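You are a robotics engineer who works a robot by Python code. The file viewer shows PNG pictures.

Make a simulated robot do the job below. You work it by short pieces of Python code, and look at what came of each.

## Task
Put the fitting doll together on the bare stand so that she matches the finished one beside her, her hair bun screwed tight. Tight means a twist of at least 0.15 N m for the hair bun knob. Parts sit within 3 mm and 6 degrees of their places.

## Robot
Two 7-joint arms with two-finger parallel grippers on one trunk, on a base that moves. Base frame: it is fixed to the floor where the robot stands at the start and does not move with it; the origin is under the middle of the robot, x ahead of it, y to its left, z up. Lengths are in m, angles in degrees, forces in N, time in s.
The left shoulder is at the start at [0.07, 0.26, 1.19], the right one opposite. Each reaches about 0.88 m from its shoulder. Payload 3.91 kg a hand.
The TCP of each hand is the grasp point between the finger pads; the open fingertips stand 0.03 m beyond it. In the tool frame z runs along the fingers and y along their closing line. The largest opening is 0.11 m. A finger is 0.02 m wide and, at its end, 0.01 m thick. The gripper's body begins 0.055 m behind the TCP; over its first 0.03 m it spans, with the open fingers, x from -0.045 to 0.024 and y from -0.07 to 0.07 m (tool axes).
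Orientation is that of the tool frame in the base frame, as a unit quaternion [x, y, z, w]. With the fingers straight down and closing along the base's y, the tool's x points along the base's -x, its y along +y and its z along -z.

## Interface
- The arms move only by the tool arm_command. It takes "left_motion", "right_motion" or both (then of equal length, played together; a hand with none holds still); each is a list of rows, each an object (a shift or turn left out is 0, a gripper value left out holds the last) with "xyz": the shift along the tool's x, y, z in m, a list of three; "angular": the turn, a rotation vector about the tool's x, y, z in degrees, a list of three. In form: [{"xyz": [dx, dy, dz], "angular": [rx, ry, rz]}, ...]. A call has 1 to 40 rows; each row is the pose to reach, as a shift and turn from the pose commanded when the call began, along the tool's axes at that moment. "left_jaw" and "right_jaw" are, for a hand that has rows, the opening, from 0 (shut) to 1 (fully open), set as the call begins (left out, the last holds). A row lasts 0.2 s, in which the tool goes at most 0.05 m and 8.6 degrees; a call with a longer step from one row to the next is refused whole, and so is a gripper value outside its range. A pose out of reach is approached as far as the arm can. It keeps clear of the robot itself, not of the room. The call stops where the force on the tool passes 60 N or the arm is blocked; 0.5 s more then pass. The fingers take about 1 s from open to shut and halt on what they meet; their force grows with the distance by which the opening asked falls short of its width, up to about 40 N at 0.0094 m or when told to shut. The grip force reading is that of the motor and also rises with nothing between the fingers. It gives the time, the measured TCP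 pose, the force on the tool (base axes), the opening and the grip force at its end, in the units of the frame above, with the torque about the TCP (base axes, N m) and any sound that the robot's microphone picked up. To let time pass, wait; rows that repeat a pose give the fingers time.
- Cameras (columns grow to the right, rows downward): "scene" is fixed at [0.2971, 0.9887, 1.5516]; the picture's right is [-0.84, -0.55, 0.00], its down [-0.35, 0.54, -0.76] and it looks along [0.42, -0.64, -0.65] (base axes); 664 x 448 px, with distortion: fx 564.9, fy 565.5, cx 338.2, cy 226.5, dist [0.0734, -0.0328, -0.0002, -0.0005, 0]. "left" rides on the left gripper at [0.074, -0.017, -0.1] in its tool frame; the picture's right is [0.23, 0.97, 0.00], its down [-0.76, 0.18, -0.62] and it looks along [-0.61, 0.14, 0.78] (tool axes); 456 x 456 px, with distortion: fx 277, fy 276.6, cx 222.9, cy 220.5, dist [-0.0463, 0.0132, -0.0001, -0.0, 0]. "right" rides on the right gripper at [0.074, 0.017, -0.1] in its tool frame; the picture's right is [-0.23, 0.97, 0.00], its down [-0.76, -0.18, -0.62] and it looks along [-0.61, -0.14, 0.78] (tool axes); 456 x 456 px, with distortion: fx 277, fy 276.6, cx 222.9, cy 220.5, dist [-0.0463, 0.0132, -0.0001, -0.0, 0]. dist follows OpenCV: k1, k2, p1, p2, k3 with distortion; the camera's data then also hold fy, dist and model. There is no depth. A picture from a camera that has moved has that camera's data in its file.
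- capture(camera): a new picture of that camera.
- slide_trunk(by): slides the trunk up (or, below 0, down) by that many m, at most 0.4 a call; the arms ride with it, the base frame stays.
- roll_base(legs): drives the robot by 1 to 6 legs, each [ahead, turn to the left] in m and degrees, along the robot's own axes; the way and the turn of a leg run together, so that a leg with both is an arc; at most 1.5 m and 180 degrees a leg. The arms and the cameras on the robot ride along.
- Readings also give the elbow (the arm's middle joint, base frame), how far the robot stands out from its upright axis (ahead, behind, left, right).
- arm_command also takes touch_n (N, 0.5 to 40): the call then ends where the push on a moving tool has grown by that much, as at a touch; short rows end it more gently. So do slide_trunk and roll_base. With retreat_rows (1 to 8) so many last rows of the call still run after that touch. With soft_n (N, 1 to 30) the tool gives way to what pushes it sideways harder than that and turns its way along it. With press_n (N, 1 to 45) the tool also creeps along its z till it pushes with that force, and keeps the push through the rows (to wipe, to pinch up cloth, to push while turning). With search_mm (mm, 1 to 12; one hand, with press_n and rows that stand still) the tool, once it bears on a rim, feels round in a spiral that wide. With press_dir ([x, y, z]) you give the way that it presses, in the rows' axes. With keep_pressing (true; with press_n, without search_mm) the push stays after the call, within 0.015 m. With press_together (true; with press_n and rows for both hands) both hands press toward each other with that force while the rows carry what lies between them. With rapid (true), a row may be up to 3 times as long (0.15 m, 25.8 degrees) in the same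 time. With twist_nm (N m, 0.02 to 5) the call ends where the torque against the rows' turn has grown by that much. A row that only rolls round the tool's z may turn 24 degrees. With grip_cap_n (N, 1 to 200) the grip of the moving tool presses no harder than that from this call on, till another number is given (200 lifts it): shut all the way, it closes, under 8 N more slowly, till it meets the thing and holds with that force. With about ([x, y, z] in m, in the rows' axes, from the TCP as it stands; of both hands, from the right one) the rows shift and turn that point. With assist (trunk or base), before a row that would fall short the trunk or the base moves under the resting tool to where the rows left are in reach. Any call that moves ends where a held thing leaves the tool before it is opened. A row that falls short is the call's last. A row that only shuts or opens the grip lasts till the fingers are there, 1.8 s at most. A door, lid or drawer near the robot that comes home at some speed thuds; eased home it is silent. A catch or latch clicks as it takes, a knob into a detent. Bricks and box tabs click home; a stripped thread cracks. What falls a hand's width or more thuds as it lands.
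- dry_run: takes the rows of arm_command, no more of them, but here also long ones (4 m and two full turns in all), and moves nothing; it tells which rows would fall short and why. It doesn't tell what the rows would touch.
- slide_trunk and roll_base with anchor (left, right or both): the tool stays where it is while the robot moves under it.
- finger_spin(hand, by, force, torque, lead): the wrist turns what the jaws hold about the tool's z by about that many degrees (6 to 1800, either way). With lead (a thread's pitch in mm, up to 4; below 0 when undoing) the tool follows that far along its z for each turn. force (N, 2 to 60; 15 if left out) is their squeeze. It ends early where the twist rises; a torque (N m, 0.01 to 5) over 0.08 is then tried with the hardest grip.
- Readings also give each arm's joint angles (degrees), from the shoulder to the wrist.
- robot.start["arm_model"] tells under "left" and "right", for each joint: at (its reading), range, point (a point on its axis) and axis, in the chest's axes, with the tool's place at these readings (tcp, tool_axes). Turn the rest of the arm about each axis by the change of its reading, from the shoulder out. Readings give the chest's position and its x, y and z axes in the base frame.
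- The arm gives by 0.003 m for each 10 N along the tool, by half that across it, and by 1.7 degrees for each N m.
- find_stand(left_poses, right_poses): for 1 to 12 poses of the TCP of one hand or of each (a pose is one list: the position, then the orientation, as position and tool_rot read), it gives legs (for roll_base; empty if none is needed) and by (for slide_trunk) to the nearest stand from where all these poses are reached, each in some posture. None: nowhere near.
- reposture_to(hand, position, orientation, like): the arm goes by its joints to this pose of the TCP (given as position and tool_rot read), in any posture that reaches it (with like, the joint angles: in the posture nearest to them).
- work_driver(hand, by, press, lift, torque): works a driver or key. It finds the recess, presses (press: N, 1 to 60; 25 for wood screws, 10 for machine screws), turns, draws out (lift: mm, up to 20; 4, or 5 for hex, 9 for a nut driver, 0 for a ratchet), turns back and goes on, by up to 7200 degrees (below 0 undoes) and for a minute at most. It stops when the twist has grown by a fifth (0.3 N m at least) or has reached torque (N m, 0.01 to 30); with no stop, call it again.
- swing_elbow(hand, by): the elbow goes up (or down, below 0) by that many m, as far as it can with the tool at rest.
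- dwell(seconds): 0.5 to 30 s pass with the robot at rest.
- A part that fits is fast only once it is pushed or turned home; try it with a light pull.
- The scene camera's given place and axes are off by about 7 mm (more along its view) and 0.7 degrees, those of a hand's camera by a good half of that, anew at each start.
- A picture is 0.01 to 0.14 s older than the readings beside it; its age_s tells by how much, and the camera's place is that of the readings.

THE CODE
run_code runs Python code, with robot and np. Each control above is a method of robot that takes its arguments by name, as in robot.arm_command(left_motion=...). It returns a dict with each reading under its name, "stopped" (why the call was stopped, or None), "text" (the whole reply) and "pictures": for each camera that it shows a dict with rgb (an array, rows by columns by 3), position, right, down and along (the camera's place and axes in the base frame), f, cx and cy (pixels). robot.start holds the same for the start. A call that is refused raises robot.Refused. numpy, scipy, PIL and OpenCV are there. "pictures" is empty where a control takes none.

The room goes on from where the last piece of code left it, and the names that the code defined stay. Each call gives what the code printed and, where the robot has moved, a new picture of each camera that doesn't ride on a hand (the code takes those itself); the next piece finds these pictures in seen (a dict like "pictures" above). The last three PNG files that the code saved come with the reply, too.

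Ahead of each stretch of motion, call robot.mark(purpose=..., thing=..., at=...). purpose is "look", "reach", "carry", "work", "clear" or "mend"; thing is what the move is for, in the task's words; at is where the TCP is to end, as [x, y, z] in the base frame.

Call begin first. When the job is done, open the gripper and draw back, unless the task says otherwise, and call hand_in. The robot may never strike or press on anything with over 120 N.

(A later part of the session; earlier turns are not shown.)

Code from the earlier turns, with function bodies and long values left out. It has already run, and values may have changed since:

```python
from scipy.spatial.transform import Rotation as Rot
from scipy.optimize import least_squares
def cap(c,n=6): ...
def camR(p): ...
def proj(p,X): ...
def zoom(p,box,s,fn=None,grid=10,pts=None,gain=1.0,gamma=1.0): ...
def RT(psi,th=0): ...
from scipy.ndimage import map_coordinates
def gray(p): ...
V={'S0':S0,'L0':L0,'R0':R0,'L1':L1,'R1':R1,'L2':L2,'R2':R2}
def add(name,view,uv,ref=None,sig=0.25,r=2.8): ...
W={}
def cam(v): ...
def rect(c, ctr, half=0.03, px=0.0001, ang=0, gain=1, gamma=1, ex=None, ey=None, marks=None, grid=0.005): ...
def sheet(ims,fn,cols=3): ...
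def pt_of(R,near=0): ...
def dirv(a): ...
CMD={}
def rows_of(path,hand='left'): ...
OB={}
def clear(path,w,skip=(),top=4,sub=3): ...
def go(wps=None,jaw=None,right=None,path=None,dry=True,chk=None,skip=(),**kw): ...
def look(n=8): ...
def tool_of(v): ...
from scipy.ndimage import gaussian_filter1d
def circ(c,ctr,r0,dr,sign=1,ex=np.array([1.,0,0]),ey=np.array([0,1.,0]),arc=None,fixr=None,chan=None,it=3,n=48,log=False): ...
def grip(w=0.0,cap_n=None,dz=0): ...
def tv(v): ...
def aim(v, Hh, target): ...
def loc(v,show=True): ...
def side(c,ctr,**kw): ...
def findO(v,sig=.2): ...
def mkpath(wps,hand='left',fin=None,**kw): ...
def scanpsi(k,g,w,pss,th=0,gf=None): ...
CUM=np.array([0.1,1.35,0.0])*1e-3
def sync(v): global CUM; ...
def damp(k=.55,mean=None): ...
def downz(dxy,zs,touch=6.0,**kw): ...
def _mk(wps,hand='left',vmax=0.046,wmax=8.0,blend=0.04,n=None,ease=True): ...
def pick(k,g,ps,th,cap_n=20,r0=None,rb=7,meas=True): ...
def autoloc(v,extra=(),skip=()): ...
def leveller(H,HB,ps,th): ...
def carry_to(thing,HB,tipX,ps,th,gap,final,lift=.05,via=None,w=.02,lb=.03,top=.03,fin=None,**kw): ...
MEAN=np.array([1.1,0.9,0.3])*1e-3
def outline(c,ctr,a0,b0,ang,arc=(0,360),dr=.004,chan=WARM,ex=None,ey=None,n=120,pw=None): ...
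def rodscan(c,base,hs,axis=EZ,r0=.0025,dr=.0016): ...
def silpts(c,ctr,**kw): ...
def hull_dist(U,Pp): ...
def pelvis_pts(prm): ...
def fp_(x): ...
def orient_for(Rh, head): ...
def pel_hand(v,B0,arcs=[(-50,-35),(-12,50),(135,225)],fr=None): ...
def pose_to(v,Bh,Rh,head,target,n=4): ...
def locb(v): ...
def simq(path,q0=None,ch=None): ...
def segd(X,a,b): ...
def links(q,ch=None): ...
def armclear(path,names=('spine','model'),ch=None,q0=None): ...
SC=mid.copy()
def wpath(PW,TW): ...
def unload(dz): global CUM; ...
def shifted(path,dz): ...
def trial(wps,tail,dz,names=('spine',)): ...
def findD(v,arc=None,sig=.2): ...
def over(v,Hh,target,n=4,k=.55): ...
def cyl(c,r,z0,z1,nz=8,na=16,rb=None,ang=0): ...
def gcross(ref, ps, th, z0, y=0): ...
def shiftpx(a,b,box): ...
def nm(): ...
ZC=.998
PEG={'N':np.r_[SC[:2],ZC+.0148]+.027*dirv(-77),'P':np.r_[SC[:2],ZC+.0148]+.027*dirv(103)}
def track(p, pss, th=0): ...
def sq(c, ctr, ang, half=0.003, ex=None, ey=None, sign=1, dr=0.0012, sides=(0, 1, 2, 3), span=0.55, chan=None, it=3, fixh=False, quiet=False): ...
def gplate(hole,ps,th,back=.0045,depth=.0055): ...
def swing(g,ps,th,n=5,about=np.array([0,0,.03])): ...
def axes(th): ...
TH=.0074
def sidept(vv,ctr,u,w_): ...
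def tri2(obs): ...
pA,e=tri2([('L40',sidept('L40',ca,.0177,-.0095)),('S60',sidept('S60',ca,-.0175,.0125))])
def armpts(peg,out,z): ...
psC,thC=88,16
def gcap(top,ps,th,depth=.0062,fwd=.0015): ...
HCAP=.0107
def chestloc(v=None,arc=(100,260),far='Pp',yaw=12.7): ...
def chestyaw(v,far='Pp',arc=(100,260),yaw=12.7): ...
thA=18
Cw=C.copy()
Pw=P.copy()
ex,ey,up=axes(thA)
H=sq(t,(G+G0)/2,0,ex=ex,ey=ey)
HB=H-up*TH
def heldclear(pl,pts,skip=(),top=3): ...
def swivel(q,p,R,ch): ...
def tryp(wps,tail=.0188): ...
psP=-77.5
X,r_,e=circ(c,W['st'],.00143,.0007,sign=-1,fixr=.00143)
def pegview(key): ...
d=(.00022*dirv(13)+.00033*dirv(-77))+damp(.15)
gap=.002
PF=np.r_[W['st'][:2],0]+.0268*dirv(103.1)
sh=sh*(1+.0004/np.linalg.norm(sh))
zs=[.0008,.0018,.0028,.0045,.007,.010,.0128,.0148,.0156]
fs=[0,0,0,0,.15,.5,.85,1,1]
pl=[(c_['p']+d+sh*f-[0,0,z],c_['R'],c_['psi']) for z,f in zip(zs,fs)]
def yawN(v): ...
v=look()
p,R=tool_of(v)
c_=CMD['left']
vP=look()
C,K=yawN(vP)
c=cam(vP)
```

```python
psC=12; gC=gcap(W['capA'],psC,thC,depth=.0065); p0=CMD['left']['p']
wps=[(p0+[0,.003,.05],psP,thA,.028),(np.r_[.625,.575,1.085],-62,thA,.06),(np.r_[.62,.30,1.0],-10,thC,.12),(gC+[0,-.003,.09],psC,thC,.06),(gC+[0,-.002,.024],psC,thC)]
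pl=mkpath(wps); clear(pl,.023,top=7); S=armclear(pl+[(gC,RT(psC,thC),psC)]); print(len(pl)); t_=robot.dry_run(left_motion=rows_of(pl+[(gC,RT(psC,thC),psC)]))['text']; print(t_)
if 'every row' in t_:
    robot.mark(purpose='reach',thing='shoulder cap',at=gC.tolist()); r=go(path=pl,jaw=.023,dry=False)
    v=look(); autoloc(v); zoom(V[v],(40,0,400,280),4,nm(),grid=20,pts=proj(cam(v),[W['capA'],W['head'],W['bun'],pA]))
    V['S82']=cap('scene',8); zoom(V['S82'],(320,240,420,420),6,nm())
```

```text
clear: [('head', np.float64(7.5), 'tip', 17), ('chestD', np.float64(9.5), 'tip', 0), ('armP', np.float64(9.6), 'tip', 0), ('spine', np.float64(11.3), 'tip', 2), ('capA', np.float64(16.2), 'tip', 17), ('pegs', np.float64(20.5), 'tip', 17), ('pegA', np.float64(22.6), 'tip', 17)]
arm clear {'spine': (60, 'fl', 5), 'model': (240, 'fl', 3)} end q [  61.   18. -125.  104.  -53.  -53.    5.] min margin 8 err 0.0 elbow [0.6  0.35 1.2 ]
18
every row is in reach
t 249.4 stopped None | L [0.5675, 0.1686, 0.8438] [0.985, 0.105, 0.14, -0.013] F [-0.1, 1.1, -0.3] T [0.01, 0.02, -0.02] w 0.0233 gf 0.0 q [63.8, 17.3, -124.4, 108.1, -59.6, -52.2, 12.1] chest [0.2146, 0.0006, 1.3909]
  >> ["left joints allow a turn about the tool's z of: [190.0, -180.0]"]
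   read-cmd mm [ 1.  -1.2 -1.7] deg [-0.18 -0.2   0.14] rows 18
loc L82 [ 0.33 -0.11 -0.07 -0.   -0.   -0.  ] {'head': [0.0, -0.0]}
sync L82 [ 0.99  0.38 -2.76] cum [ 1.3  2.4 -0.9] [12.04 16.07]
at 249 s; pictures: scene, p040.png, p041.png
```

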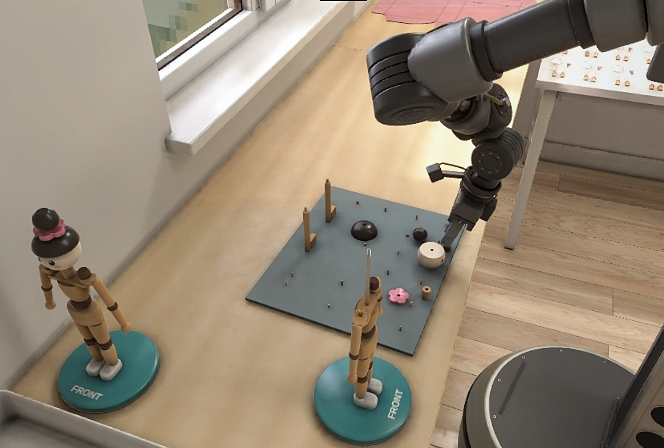

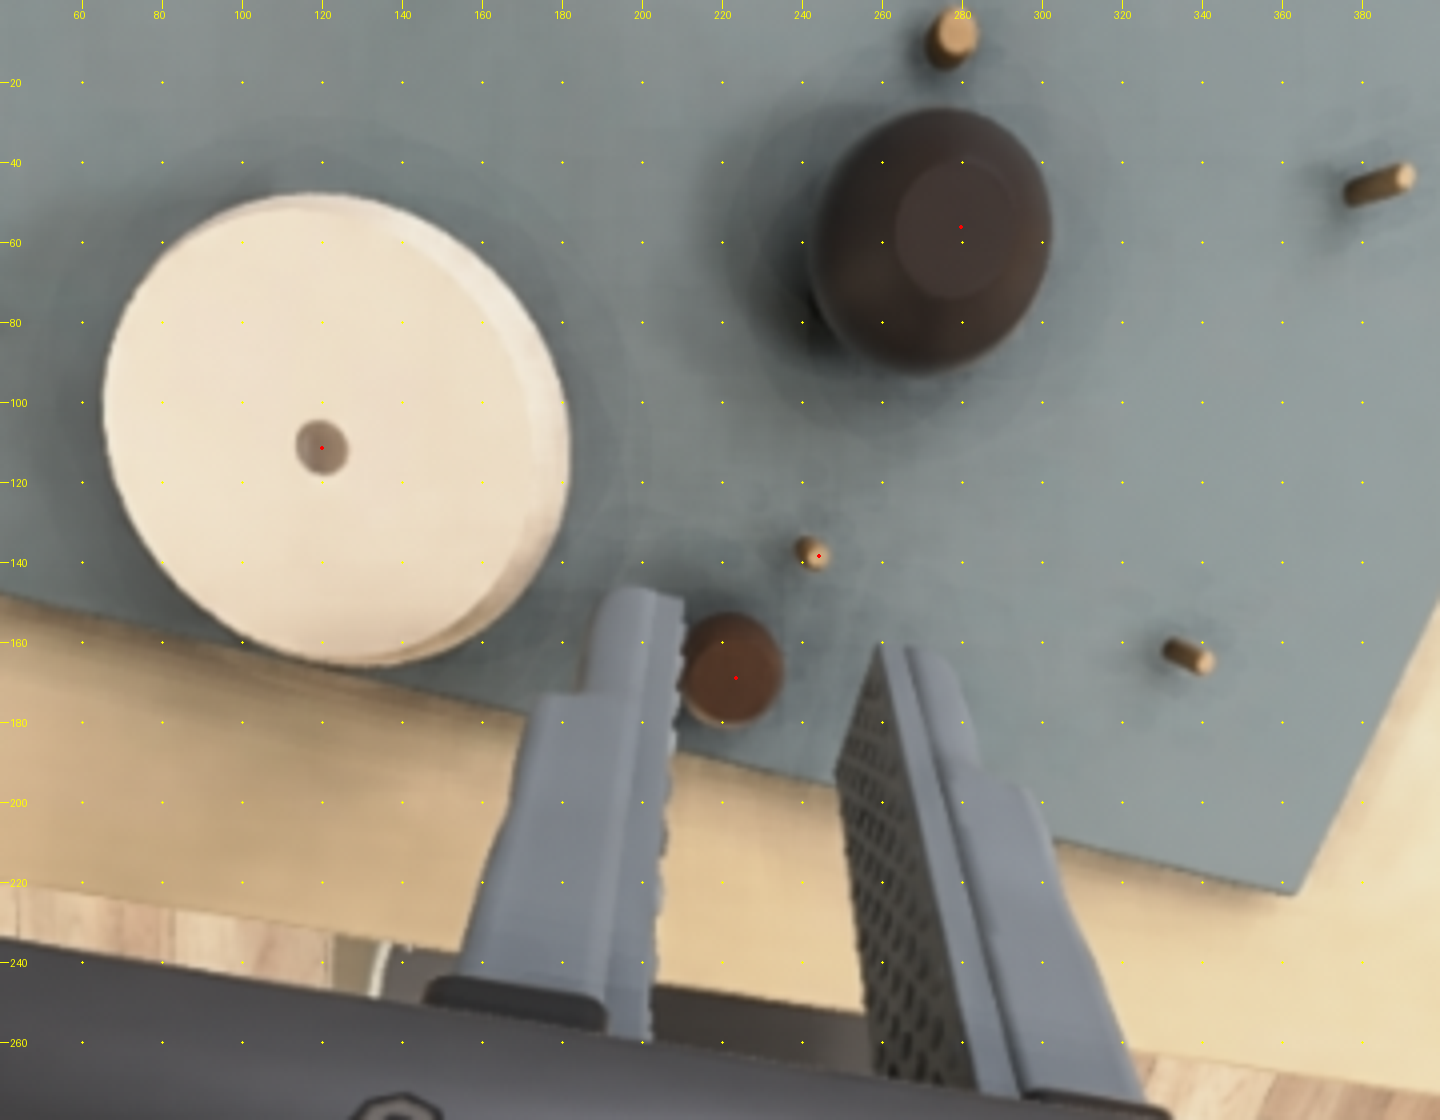

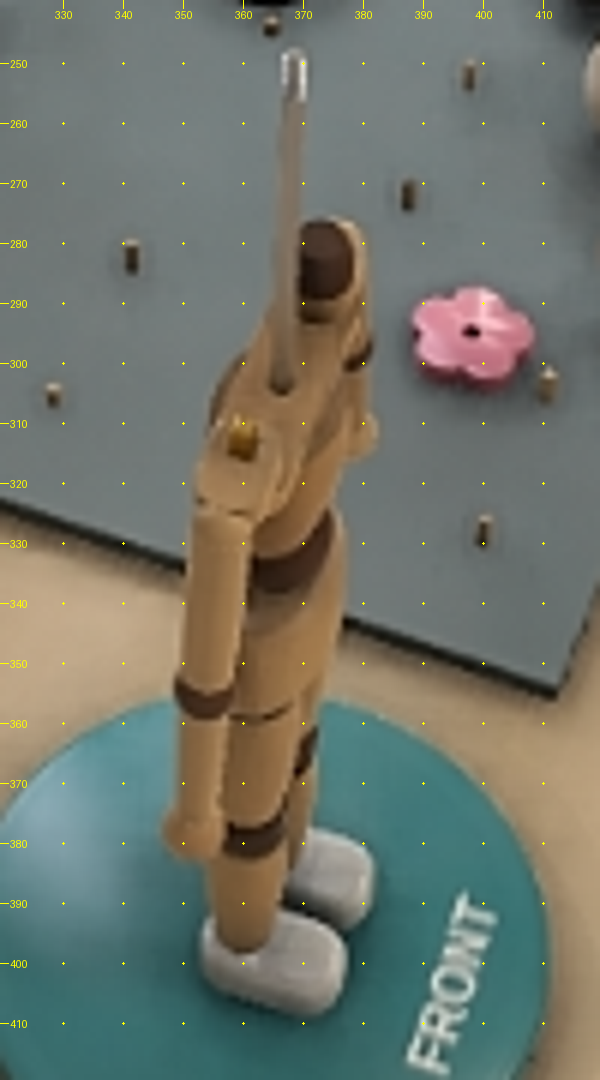

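```python
def capfit(v,guess):
    c=cam(v); ps=CMD['left']['psi']
    X,r_,e=circ(c,guess-[0,0,.0063],.0079,.0015,sign=1,chan=[-1,1,1],arc=[(ps-170,ps+60),(ps+130,ps+190)]); print('belly',np.round((X-guess)*1e3,2),'r %.2f e %.2f'%(r_*1e3,e)); return X+[0,0,.0063]
v82=v; X=capfit(v,W['capA']); W['capA']=X
gC=gcap(W['capA'],psC,thC,depth=.0062); b=.55*(CUM-MEAN); print('b',b*1e3,'move',(gC-CMD['left']['p'])*1e3)
r=go([(gC+b+[0,0,.008],psC,thC,.006),(gC+b+[0,0,.0005],psC,thC)],vmax=.012,dry=False,chk=.023,skip=['capA'])
v=look(); autoloc(v); X=capfit(v,W['capA']); p,R=tool_of(v); print('cap in tool',R.T@(X-p)*1e3,'planned',RT(psC,thC).T@(W['capA']-gC)*1e3)
zoom(V[v],(140,100,320,240),6,nm(),grid=20,pts=proj(cam(v),[X]))
```

```text
belly [-0.4   0.47 -6.3 ] r 8.19 e 0.10
b [ 0.0951  0.8036 -0.6452] move [ -1.3892   2.0856 -20.9388]
clear: [('head', np.float64(2.4), 'finger', 3), ('pegA', np.float64(6.0), 'tip', 3), ('pegs', np.float64(6.2), 'tip', 3), ('bun', np.float64(34.2), 'tip', 0)]
t 250.4 stopped None | L [0.566, 0.1705, 0.8221] [0.985, 0.105, 0.138, -0.013] F [-0.6, -0.3, -0.7] T [0.06, 0.01, 0.01] w 0.0233 gf 0.0 q [61.6, 17.7, -125.5, 104.9, -54.2, -52.8, 6.7] chest [0.2146, 0.0002, 1.3909]
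  >> ["left joints allow a turn about the tool's z of: [190.0, -360.0]"]
   read-cmd mm [-0.2 -2.6  0.5] deg [-0.2   0.03  0.14] rows 4
loc L83 [ 0.07  0.13  0.02  0.   -0.   -0.  ] {'head': [-0.0, -0.0]}
sync L83 [-1.63 -1.18  2.08] cum [-0.4  1.2  1.2] [12.12 16.03]
belly [ 0.02 -0.63 -6.3 ] r 8.26 e 0.18
cap in tool [ 1.0093  0.5434 26.3102] planned [ 0.1485  0.     24.0402]
at 250 s; pictures: scene, p042.png
```

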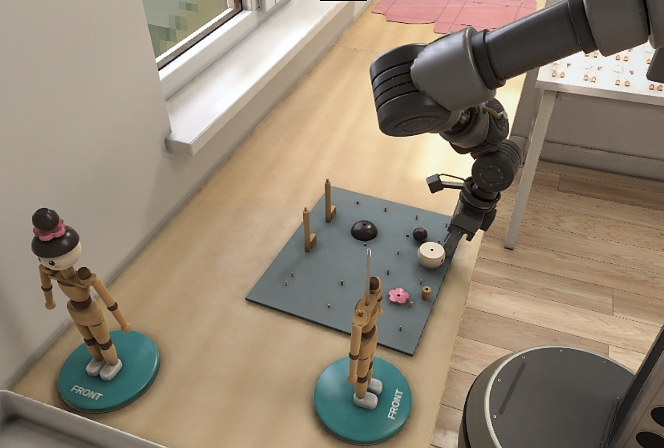

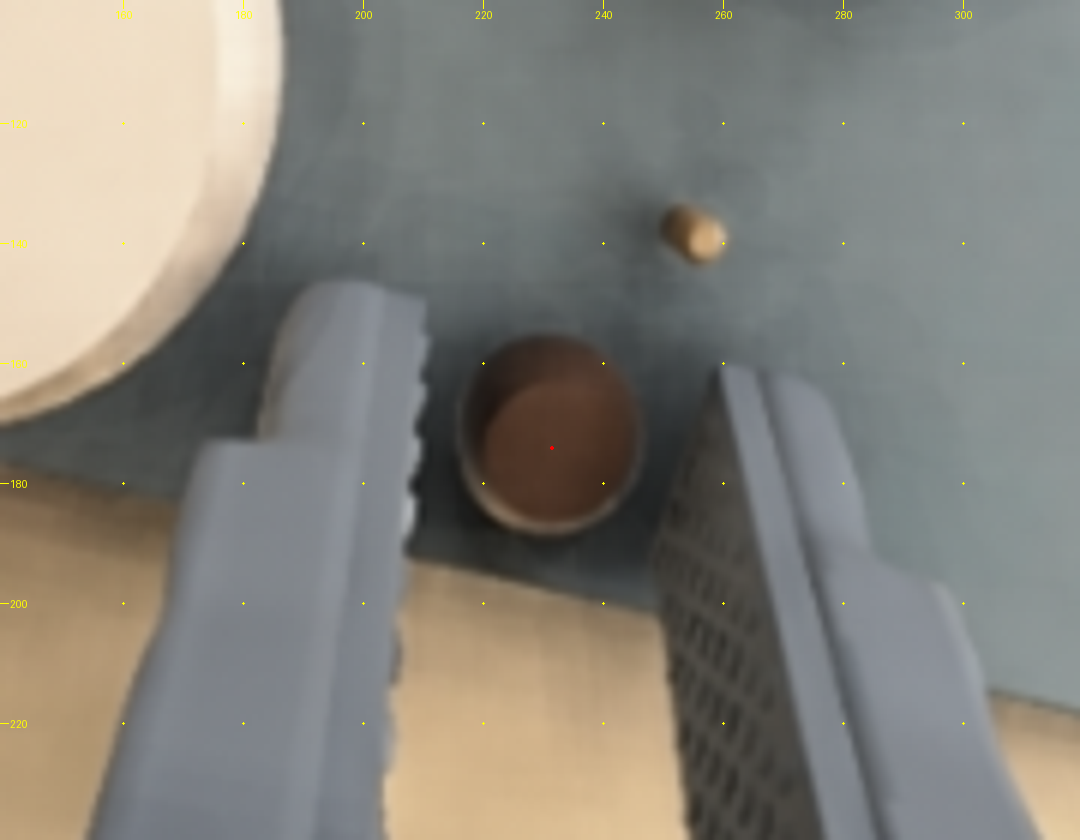

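```python
c=cam(v); T,r_,e=circ(c,X,.006,.0009,sign=0,arc=[(12-20,12+170)],log=True); print('top',(T-X)*1e3,r_,e); Xc=(X+T)/2; W['capA']=Xc
gC=gcap(Xc,psC,thC,depth=.0064); d=(gC-CMD['left']['p'])+.3*(CUM-MEAN); print(d*1e3); c_=CMD['left']
r=go(path=[(c_['p']+d,c_['R'],c_['psi'])],jaw=0,dry=False,grip_cap_n=25)
v=look(); autoloc(v); t=tv(v); ex,ey,up=axes(thC); p,R=tool_of(v); G=R.T@(Xc-p); print('G',G*1e3)
Ht,r_,e=circ(t,G,.006,.0012,sign=0,ex=ex,ey=ey,arc=[(-20,80),(150,300)],log=True); print('top',Ht*1e3,r_,e); vCap=v
sheet([rect(t,Ht,half=.012,px=.00004,ex=-ey,ey=ex,gain=2.5,grid=.002),rect(c,T,half=.012,px=.00004,ang=-78,gain=2,grid=.002)],nm())
```

```text
top [-0.2489 -0.5685  0.    ] 0.0061287324294201475 0.042558737690565174
[ 0.992  -0.4505 -1.866 ]
t 251.4 stopped None | L [0.5654, 0.1715, 0.821] [0.985, 0.105, 0.138, -0.013] F [0.0, -0.2, 0.4] T [0.01, 0.01, 0.01] w 0.0149 gf 23.5 q [61.5, 17.6, -125.5, 104.4, -53.9, -52.6, 6.3] chest [0.2145, 0.0005, 1.3909]
  >> ["left joints allow a turn about the tool's z of: [190.0, -360.0]"]
   read-cmd mm [-0.1  0.1 -0.8] deg [-0.2   0.03  0.14] rows 1
loc L84 [ 1.14  0.8   0.07  0.01 -0.01 -0.  ] {'head': [-0.0, -0.1]}
sync L84 [-0.46 -0.13 -0.26] cum [-0.8  1.   1. ] [12.07 15.98]
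G [ 1.0584  0.1173 24.1039]
top [ 1.1247  0.5801 24.1229] 0.006060366656723452 0.07455892518141498
at 251 s; pictures: scene, p043.png
```

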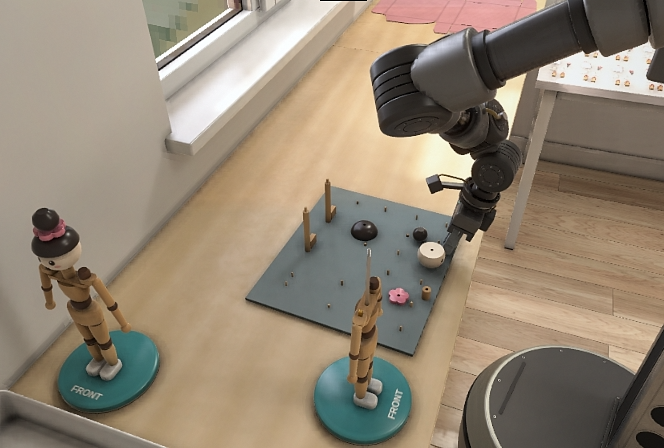

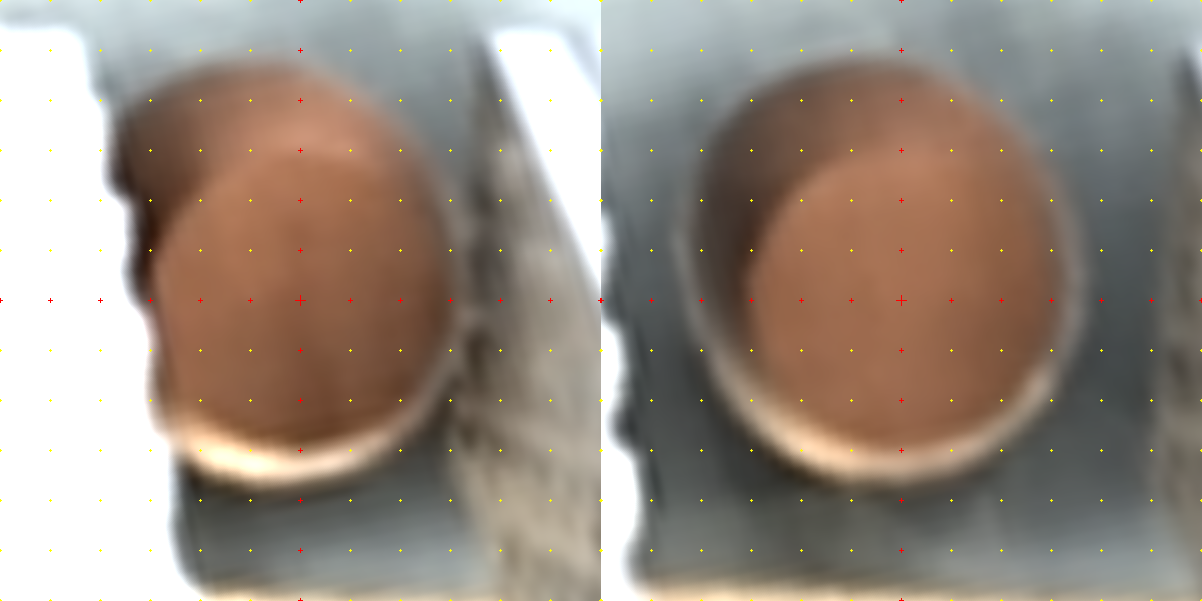

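```python
OB.pop('capA',None); H=Ht.copy(); ax=-up+ey*np.tan(np.radians(4.3)); ax/=np.linalg.norm(ax); HB=H+ax*HCAP
psP=-72; rv=leveller(H,HB,psP,thC); Rf=Rot.from_rotvec(rv).as_matrix()@RT(psP,thC)
p0=CMD['left']['p']; hov=PEG['P']+[0,0,.003]-Rf@HB+(CUM-MEAN)*[1,1,.5]
wps=[(p0+[0,-.001,.06],psC,thC,.03),(np.r_[.625,.35,1.03],-15,thC,.12),(np.r_[.625,.575,1.085],-58,thC,.06),(hov+[0,.003,.028],psP,thC,.024),(hov,psP,thC)]
pl=mkpath(wps,fin=rv); clear(pl,.015,top=6); S=armclear(pl); print(len(pl)); fin=[(hov-[0,0,.0115],Rf,psP)]; clear(fin,.015); t_=robot.dry_run(left_motion=rows_of(pl+fin))['text']; print(t_)
if 'every row' in t_:
    robot.mark(purpose='carry',thing='shoulder cap',at=fin[0][0].tolist()); r=go(path=pl,dry=False)
    v=look(); C2,K2=yawN(v); print('dC',(C2-C)*1e3,'dK',(K2-K)*1e3); print('aim',aim(v,HB,PEG['P'])*1e3)
    zoom(V[v],(140,10,350,240),5,nm(),grid=20,pts=proj(cam(v),[C2,K2,W['st'],PEG['P']]))
    t=tv(v); Ht2,r_,e=circ(t,H,.006,.0009,sign=0,ex=ex,ey=ey,arc=[(-20,80),(150,300)],log=True); print('top',Ht2*1e3,r_,e)
    sheet([rect(t,Ht,half=.012,px=.00004,ex=-ey,ey=ex,gain=2.,grid=.002)],nm())
```

```text
level [-1.33  4.09  0.  ]
clear: [('chestD', np.float64(7.3), 'tip', 17), ('spine', np.float64(7.4), 'tip', 14), ('head', np.float64(10.0), 'tip', 1), ('pegs', np.float64(10.8), 'tip', 0), ('armP', np.float64(11.9), 'tip', 17), ('pegA', np.float64(12.7), 'tip', 0)]
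arm clear {'spine': (59, 'fl', 17), 'model': (236, 'fl', 12)} end q [  96.   92. -114.   98.  -70.   14. -155.] min margin 9 err 0.0 elbow [0.3  0.64 1.38]
18
clear: [('armP', np.float64(0.6), 'tip', 0), ('chestD', np.float64(3.0), 'tip', 0), ('spine', np.float64(15.8), 'tip', 0), ('armN', np.float64(37.5), 'tip', 0)]
every row is in reach
t 255.4 stopped None | L [0.5339, 0.5863, 1.0495] [0.804, -0.577, 0.092, 0.113] F [-0.5, 0.1, -0.4] T [-0.01, -0.01, 0.01] w 0.0149 gf 22.7 q [94.2, 90.9, -112.6, 97.4, -69.0, 14.1, -155.1] chest [0.2136, 0.0006, 1.3915]
  >> ["left joints allow a turn about the tool's z of: [10.0, -320.0]"]
   read-cmd mm [ 2.  -0.3 -0.1] deg [-0.2  -0.03  0.07] rows 18
disc L85 31 [0.17 0.01 0.  ] r 74.73 e 0.05
loc L85 [-0.19 -0.21  0.29  0.02 -0.    0.  ] {'st': [0.1, -0.0], 'disc': [-0.1, 0.1]}
hole [0.15 0.16] cap [0.5459 0.5255 1.0158] 0.04 yaw 101.76 dist 0.02721
dC [-0.0011  0.0503  0.    ] dK [-0.1671  0.0376  0.    ]
aim [-0.3704 -1.9055 -3.6131]
top [ 1.0152  0.6605 24.0915] 0.005963139347285336 0.057731865230196994
at 255 s; pictures: scene, p044.png, p045.png
```

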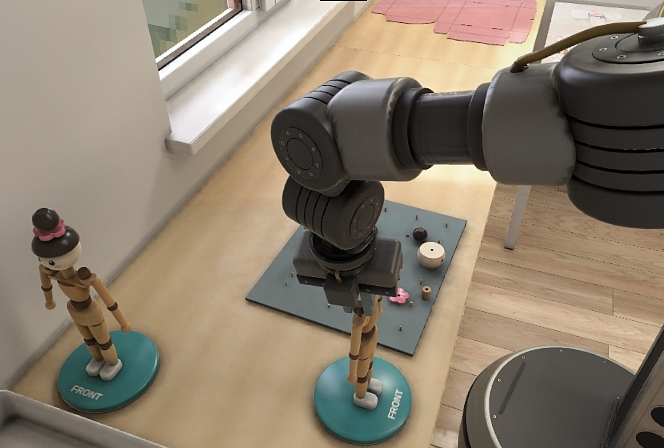

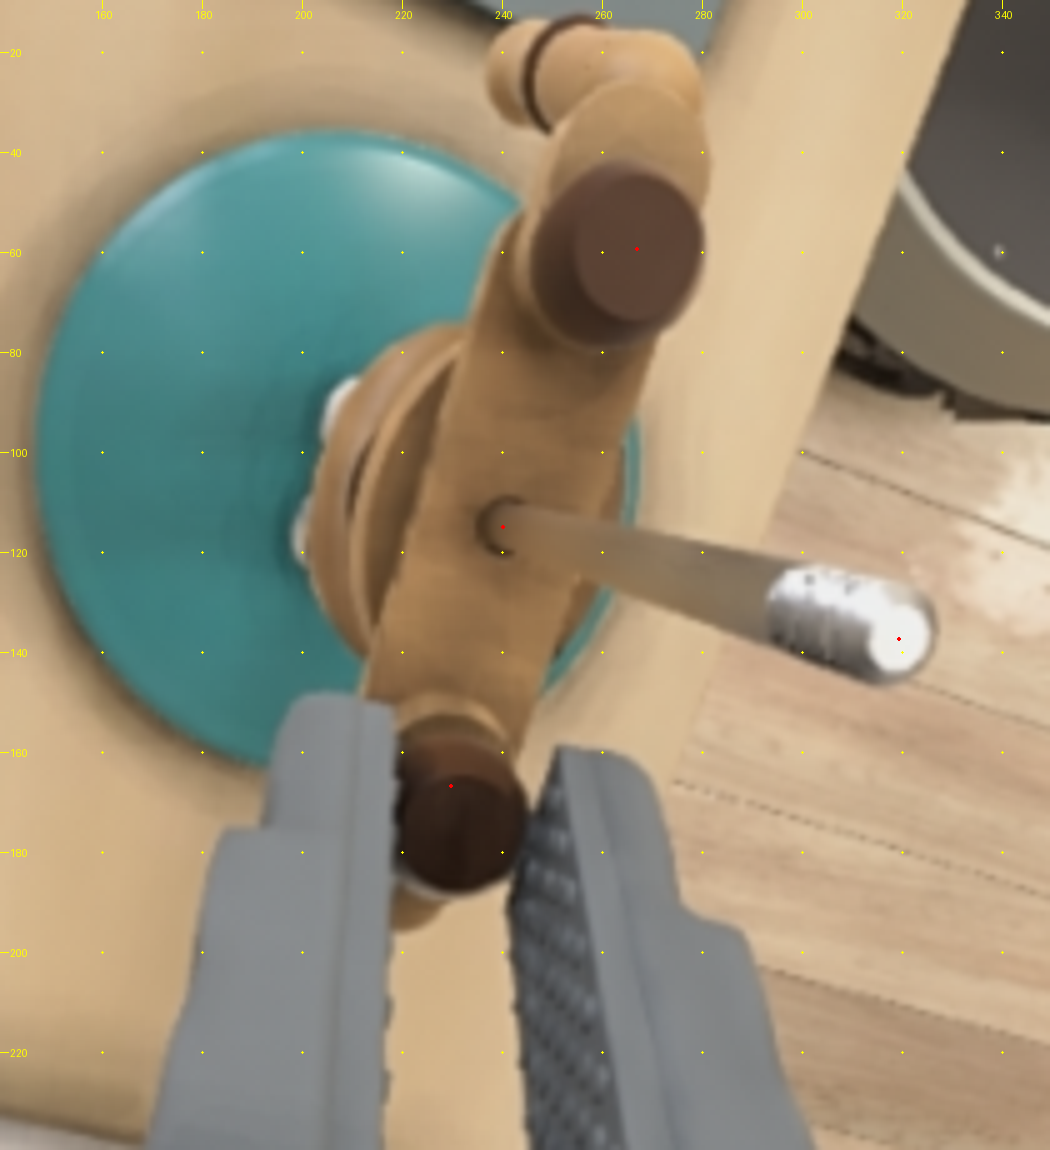

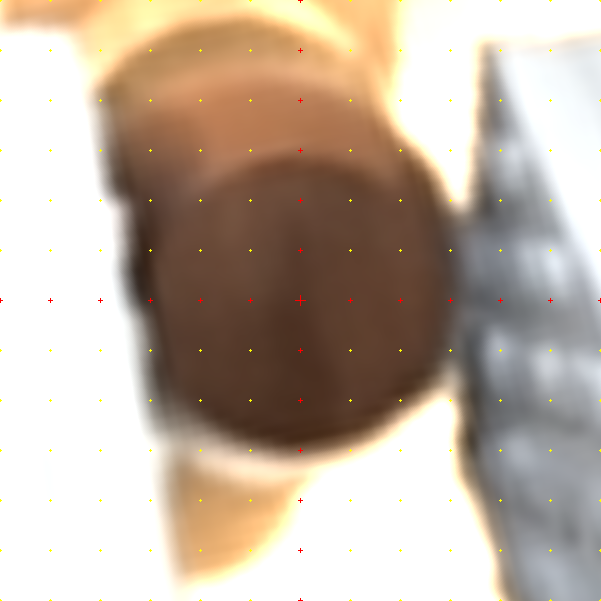

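```python
W['K']=K.copy(); W['C']=C.copy(); sync(v)
d=aim(v,HB,PEG['P']+[0,0,.0012]); print('aim',d*1e3,'damp',damp()*1e3); dd=d+damp(.5)
c_=CMD['left']; r=go(path=[(c_['p']+dd*[.8,.8,.5],c_['R'],c_['psi']),(c_['p']+dd,c_['R'],c_['psi'])],dry=False)
v=look(); C2,K2=yawN(v); sync(v); print('dC',(C2-C)*1e3,'dK',(K2-K)*1e3); print('aim',aim(v,HB,PEG['P'])*1e3,'damp',damp()*1e3)
```

```text
sync L85 [2.19 1.88 0.26] cum [1.4 2.9 1.2] [-71.89  16.29]
aim [-0.3704 -1.9055 -2.4131] damp [0.149  1.1151 0.    ]
t 256.2 stopped None | L [0.5326, 0.5839, 1.047] [0.804, -0.577, 0.092, 0.113] F [0.4, 0.5, 0.0] T [0.0, -0.04, 0.01] w 0.0149 gf 23.7 q [94.0, 91.1, -112.7, 97.9, -68.5, 13.8, -154.7] chest [0.2141, 0.0006, 1.3915]
  >> ["left joints allow a turn about the tool's z of: [10.0, -320.0]"]
   read-cmd mm [-1.3 -3.7 -0.4] deg [-0.2  -0.03  0.07] rows 2
disc L86 31 [-0.99 -1.02  0.  ] r 74.91 e 0.04
loc L86 [ 0.93  1.02 -0.5   0.   -0.   -0.  ] {'st': [-0.1, 0.0], 'disc': [0.0, -0.0]}
hole [0.11 0.04] cap [0.5459 0.5255 1.0158] 0.03 yaw 101.97 dist 0.02715
sync L86 [-0.9  -1.05  0.67] cum [0.5 1.9 1.9] [-71.96  16.24]
dC [-0.0395 -0.0731  0.    ] dK [-0.1237 -0.0056  0.    ]
aim [ 0.8013  0.0132 -1.8654] damp [-0.3459  0.5388  0.    ]
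at 256 s; pictures: scene
```

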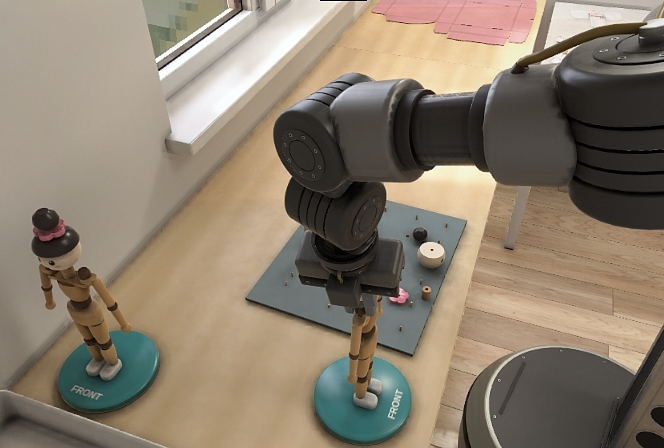

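```python
d=aim(v,HB,PEG['P'])+damp(.25)
r=downz(d,[.0006,.0014,.0025,.004,.006,.008,.0092],touch=6)
v=look(); C2,K2=yawN(v); p,R=tool_of(v); e=((p+R@HB)-PEG['P']); print('cap bottom vs peg top',e*1e3)
if r['stopped'] is None and e[2]<-.004:
    sync(v); robot.mark(purpose='work',thing='shoulder cap',at=(CMD['left']['p']-[0,0,.002]).tolist())
    zs=np.arange(.001,.0082+e[2]+.0052,.001); print(zs)
    r=downz([0,0],zs,touch=15)
    v=look(); C2,K2=yawN(v); p,R=tool_of(v); print('cap bottom vs peg top',((p+R@HB)-PEG['P'])*1e3)
zoom(V[v],(140,10,350,240),5,nm(),grid=20)
V['S88']=cap('scene',8); zoom(V['S88'],(320,280,420,420),7,nm())
```

```text
t 258.0 stopped None | L [0.533, 0.5852, 1.0389] [0.804, -0.577, 0.092, 0.112] F [0.5, 1.3, 1.5] T [0.01, -0.04, 0.06] w 0.0149 gf 23.3 q [92.7, 90.5, -113.5, 97.4, -66.3, 13.7, -154.8] chest [0.214, 0.0004, 1.3915]
  >> ["left joints allow a turn about the tool's z of: [10.0, -320.0]"]
   read-cmd mm [-0.6 -1.6 -0. ] deg [-0.11 -0.1   0.08] rows 7
disc L87 31 [-1.   -0.36  0.  ] r 74.63 e 0.05
loc L87 [ 0.68  0.6   0.04 -0.02 -0.03 -0.  ] {'st': [-0.0, 0.1], 'disc': [-0.0, -0.1]}
hole [-0.19  0.06] cap [0.5456 0.5257 1.0158] 0.03 yaw 101.94 dist 0.0269
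cap bottom vs peg top [-0.3377 -0.2801 -7.7686]
sync L87 [-0.28 -0.56 -0.43] cum [0.2 1.3 1.5] [-71.93  16.22]
[0.001 0.002 0.003 0.004 0.005]
t 259.4 stopped None | L [0.5333, 0.5847, 1.0374] [0.803, -0.578, 0.094, 0.11] F [-0.1, 3.4, 12.6] T [0.06, -0.02, -0.01] w 0.0149 gf 23.1 q [92.3, 90.5, -113.6, 97.2, -65.7, 13.7, -155.0] chest [0.2127, -0.0002, 1.394]
  >> ["left joints allow a turn about the tool's z of: [10.0, -320.0]", 'heard: snap']
   read-cmd mm [-0.1 -1.5  3.9] deg [-0.06 -0.44 -0.03] rows 5
disc L88 31 [ 0.24 -0.04  0.  ] r 74.88 e 0.05
loc L88 [-0.18  0.03  0.01  0.    0.01 -0.  ] {'disc': [0.0, 0.0]}
hole [0.4  0.07] cap [0.547  0.526  1.0158] 0.03 yaw 103.82 dist 0.02688
cap bottom vs peg top [-0.2642 -0.5399 -7.7731]
at 259 s; pictures: scene, p046.png, p047.png
```

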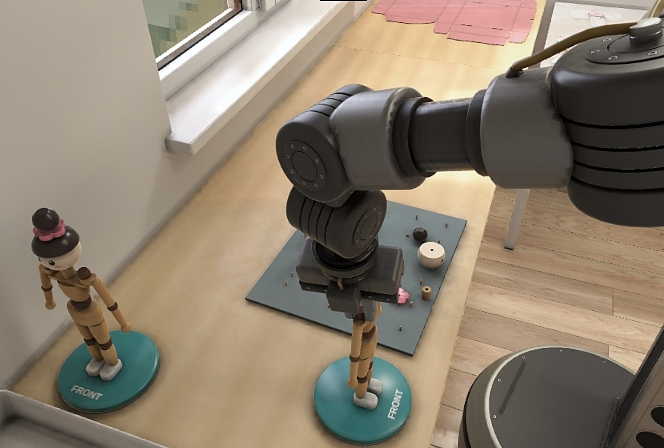

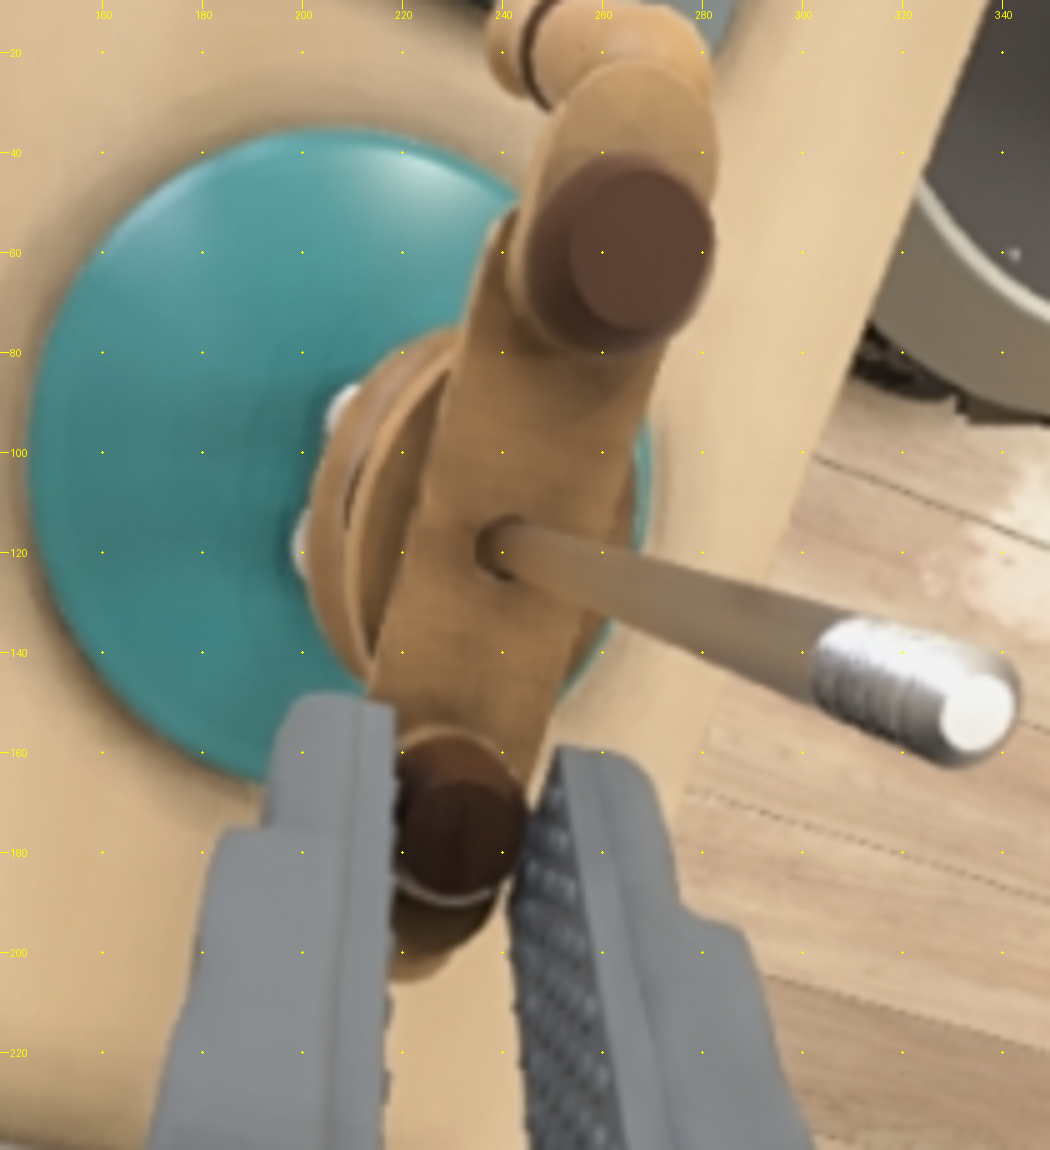

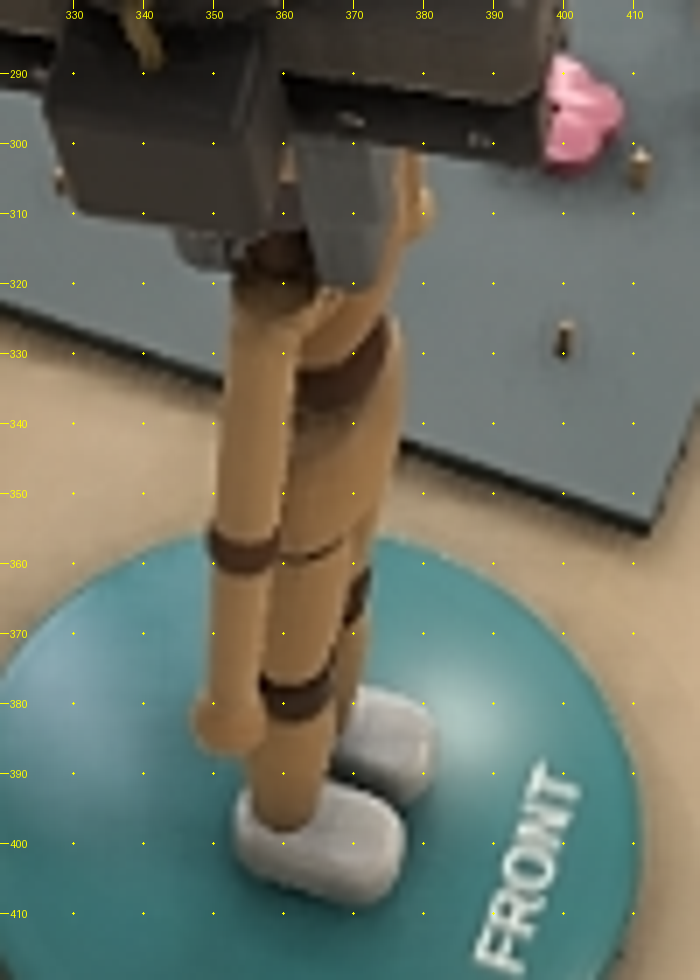

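```python
robot.mark(purpose='clear',thing='shoulder cap',at=(CMD['left']['p']+[0,0,.05]).tolist())
c_=CMD['left']; r=go(path=[(c_['p']+[0.0002,0.0002,.0052],c_['R'],c_['psi'])],dry=False)
v=look(); C2,K2=yawN(v)
L=[]
for vv in V:
    c=cam(vv); X=W['head']-[0,0,.018]; uv=proj(c,X); dd=(camR(c)@(X-c['position'])); d=c['position']-X
    if vv[0] in 'LR' and dd[2]>0 and 8<uv[0]<447 and 8<uv[1]<255: L.append((vv,round(float(np.linalg.norm(dd)),2),round(np.degrees(np.arctan2(d[1],d[0]))),round(np.degrees(np.arcsin(d[2]/np.linalg.norm(d))))))
print(L)
```

```text
t 260.0 stopped None | L [0.5334, 0.5852, 1.0378] [0.804, -0.577, 0.091, 0.113] F [-0.4, -0.6, 1.1] T [0.01, -0.04, 0.0] w 0.0149 gf 23.1 q [92.3, 90.5, -113.3, 97.3, -66.3, 13.8, -154.9] chest [0.2137, 0.0005, 1.3917]
  >> ["left joints allow a turn about the tool's z of: [10.0, -320.0]"]
   read-cmd mm [-0.2 -1.2 -0.9] deg [-0.13  0.06  0.05] rows 1
disc L89 31 [ 1.27 -0.77  0.  ] r 74.56 e 0.05
loc L89 [-1.31  0.7   1.08  0.01 -0.01 -0.  ] {'st': [0.1, 0.1], 'disc': [-0.1, -0.0]}
hole [0.56 0.29] cap [0.5474 0.5263 1.0158] 0.05 yaw 104.44 dist 0.02679
[('L0', 0.5, 140, 53), ('R0', 0.46, -137, 52), ('L3', 0.35, 28, 69), ('L82', 0.15, -60, 76), ('L83', 0.13, -63, 75), ('L84', 0.13, -62, 75)]
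at 260 s; pictures: scene
```

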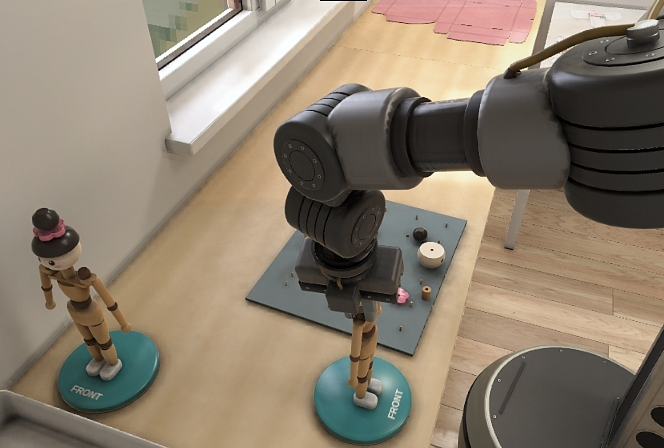

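```python
def plateyaw(v,ts=np.linspace(-.017,.017,35),yaw=103,sides=(1,-1)):
    c=cam(v); g=gray(c); out=[]; ctr=np.r_[W['st'][:2],ZC]
    for s in sides:
        rs=np.arange(.0078,.0125,4e-5); P=ctr+ts[:,None,None]*dirv(yaw)+s*rs[None,:,None]*dirv(yaw-90); uv=proj(c,P.reshape(-1,3))
        I=map_coordinates(g,[uv[:,1],uv[:,0]],order=3,mode='nearest').reshape(len(ts),-1); G=np.abs(gaussian_filter1d(I,4,axis=1,order=1,mode='nearest')); rr=s*rs[G.argmax(1)]
        f=least_squares(lambda x:(rr-x[0]*ts-x[1])*1e3,[0,s*.01],loss='cauchy',f_scale=.08); out.append((round(yaw-np.degrees(f.x[0]),2),round(f.x[1]*1e3,2),round(float(np.median(np.abs(f.fun))),2)))
    print(v,'plate yaw',out); return out
for vv in('L64','L75','L81','L86',v): plateyaw(vv)
sheet([rect(cam(v),np.r_[SC[:2],ZC],half=.045,px=.0001,ang=13.1)],nm())
sheet([side(cam(vv),W['head']-[0,0,.018],half=.04,px=.00015,gain=.9) for vv in('L0','R0','S88')],nm())
```

```text
L64 plate yaw [(np.float64(102.96), np.float64(10.1), 0.18), (np.float64(103.81), np.float64(-10.24), 0.09)]
L75 plate yaw [(np.float64(97.8), np.float64(10.33), 0.1), (np.float64(98.25), np.float64(-10.38), 0.08)]
L81 plate yaw [(np.float64(103.02), np.float64(10.18), 0.1), (np.float64(103.83), np.float64(-10.0), 0.15)]
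L86 plate yaw [(np.float64(102.8), np.float64(10.6), 0.16), (np.float64(103.49), np.float64(-9.93), 0.9)]
L89 plate yaw [(np.float64(104.76), np.float64(11.18), 0.08), (np.float64(102.71), np.float64(-9.98), 0.92)]
at 260 s; pictures: p048.png, p049.png
```

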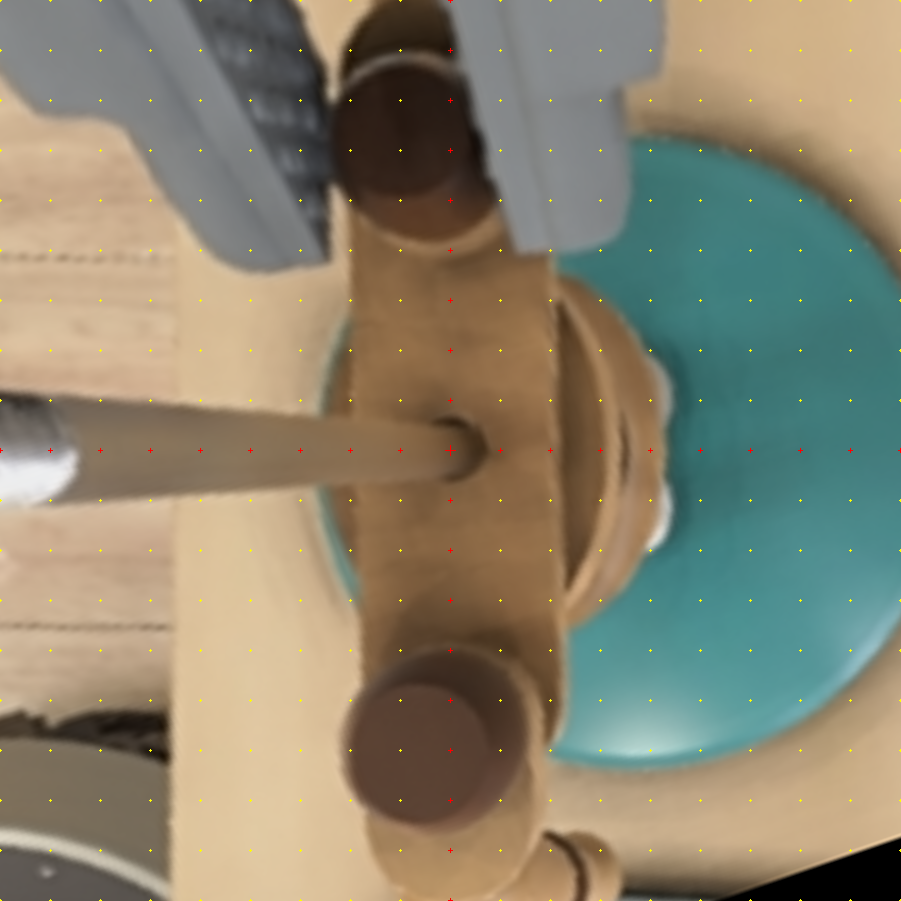

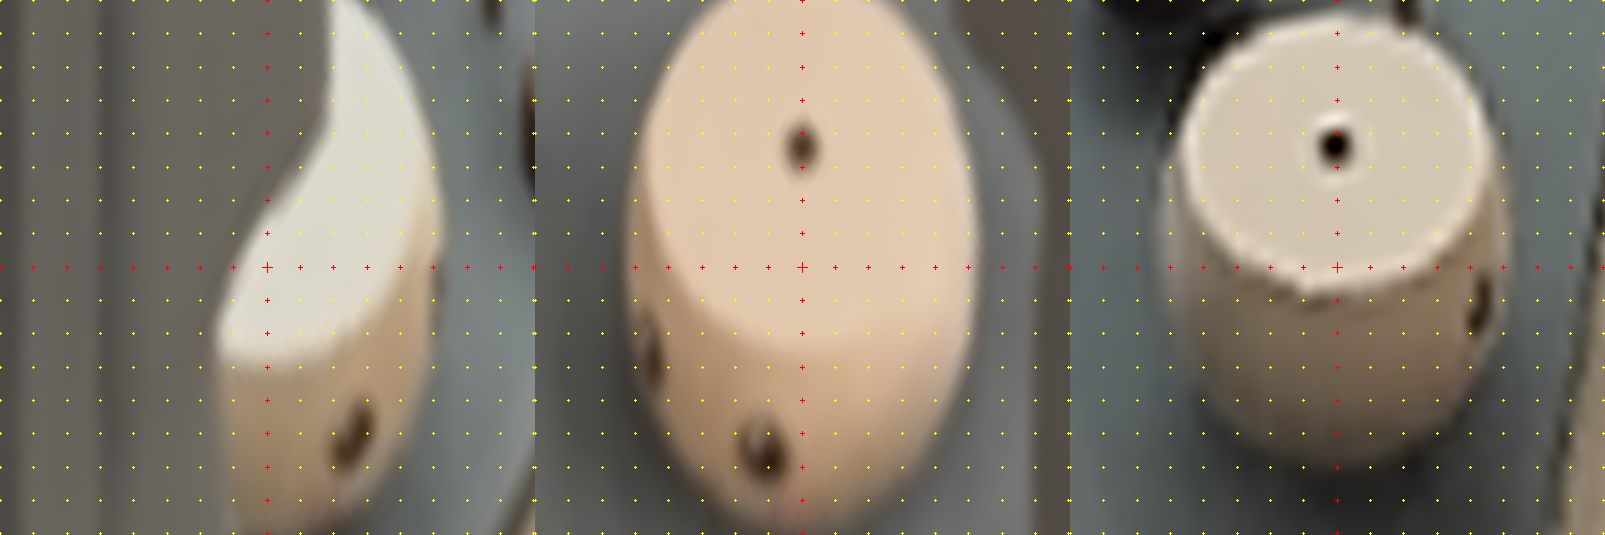

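```python
sync(v); r=grip(.025,dz=.0005)
v=look(); findD(v); loc(v,False); plateyaw(v)
OB['capP']=cyl(PEG['P'],.0078,1.005,1.016,3,12)
psK,thK=-66,23
gK=gcross(W['neck']-[0,0,.008],psK,thK,.021); print(gK)
Rk=RT(psK,thK); seat=gcross(np.r_[W['st'][:2],ZC+.022-.008],psK,thK,.021); print('seat low corner',seat+Rk@[-.01,0,.03]); clear([(seat,Rk,psK)],.016); clear([(seat,Rk,psK)],.024)
p0=CMD['left']['p']; ps0,th0=pt_of(CMD['left']['R'],CMD['left']['psi'])
wps=[(p0+[0,.004,.05],ps0,th0,.028),(np.r_[.635,.585,1.085],-68,18,.06),(np.r_[.615,.40,.97],psK,thK,.1),(gK+[0,0,.07],psK,thK,.05),(gK+[0,0,.012],psK,thK)]
pl=mkpath(wps); clear(pl,.025,top=7); S=armclear(pl+[(gK,Rk,psK)],names=('spine','armN','capN')); print(len(pl)); t_=robot.dry_run(left_motion=rows_of(pl+[(gK,Rk,psK)]))['text']; print(t_); clear([(gK,Rk,psK)],.025)
```

```text
sync L89 [-0.09  0.44 -0.28] cum [0.1 1.8 1.2] [-72.2   16.23]
t 260.8 stopped None | L [0.5333, 0.5852, 1.0378] [0.804, -0.577, 0.091, 0.112] F [0.2, -0.3, 0.7] T [-0.02, 0.0, 0.02] w 0.0248 gf 0.1 q [92.3, 90.5, -113.4, 97.3, -66.2, 13.7, -154.9] chest [0.2136, 0.0002, 1.3918]
  >> ["left joints allow a turn about the tool's z of: [10.0, -320.0]"]
   read-cmd mm [-0.2 -1.7 -1.1] deg [-0.04 -0.    0.07] rows 1
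disc L90 29 [ 1.23 -0.77  0.  ] r 74.59 e 0.05
L90 plate yaw [(np.float64(103.6), np.float64(10.96), 0.14), (np.float64(102.4), np.float64(-9.99), 0.89)]
[0.5467 0.3209 0.8214]
seat low corner [0.5379 0.5572 0.9998]
clear: [('chestD', np.float64(2.0), 'tip', 0), ('spine', np.float64(4.6), 'body', 0), ('capP', np.float64(6.1), 'tip', 0), ('armN', np.float64(6.6), 'tip', 0)]
clear: [('chestD', np.float64(2.2), 'tip', 0), ('spine', np.float64(4.6), 'body', 0), ('capP', np.float64(7.5), 'tip', 0), ('armN', np.float64(8.0), 'tip', 0)]
clear: [('spine', np.float64(-1.7), 'body', 5), ('neck', np.float64(4.2), 'tip', 13), ('capP', np.float64(8.1), 'tip', 0), ('flower', np.float64(9.9), 'tip', 14), ('chestD', np.float64(13.5), 'tip', 0), ('armP', np.float64(15.2), 'tip', 0), ('pegs', np.float64(16.2), 'tip', 14)]
arm clear {'spine': (27, 'fore', 15), 'armN': (36, 'fore', 15), 'capN': (37, 'fore', 15)} end q [  50.   58. -113.  103.  -14.  -17. -131.] min margin 8 err 0.0 elbow [0.45 0.57 1.24]
15
every row is in reach
clear: [('neck', np.float64(4.2), 'tip', 0), ('flower', np.float64(7.9), 'tip', 0), ('pegs', np.float64(11.6), 'tip', 0), ('armN', np.float64(51.4), 'wrist', 0)]
at 261 s; pictures: scene
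```

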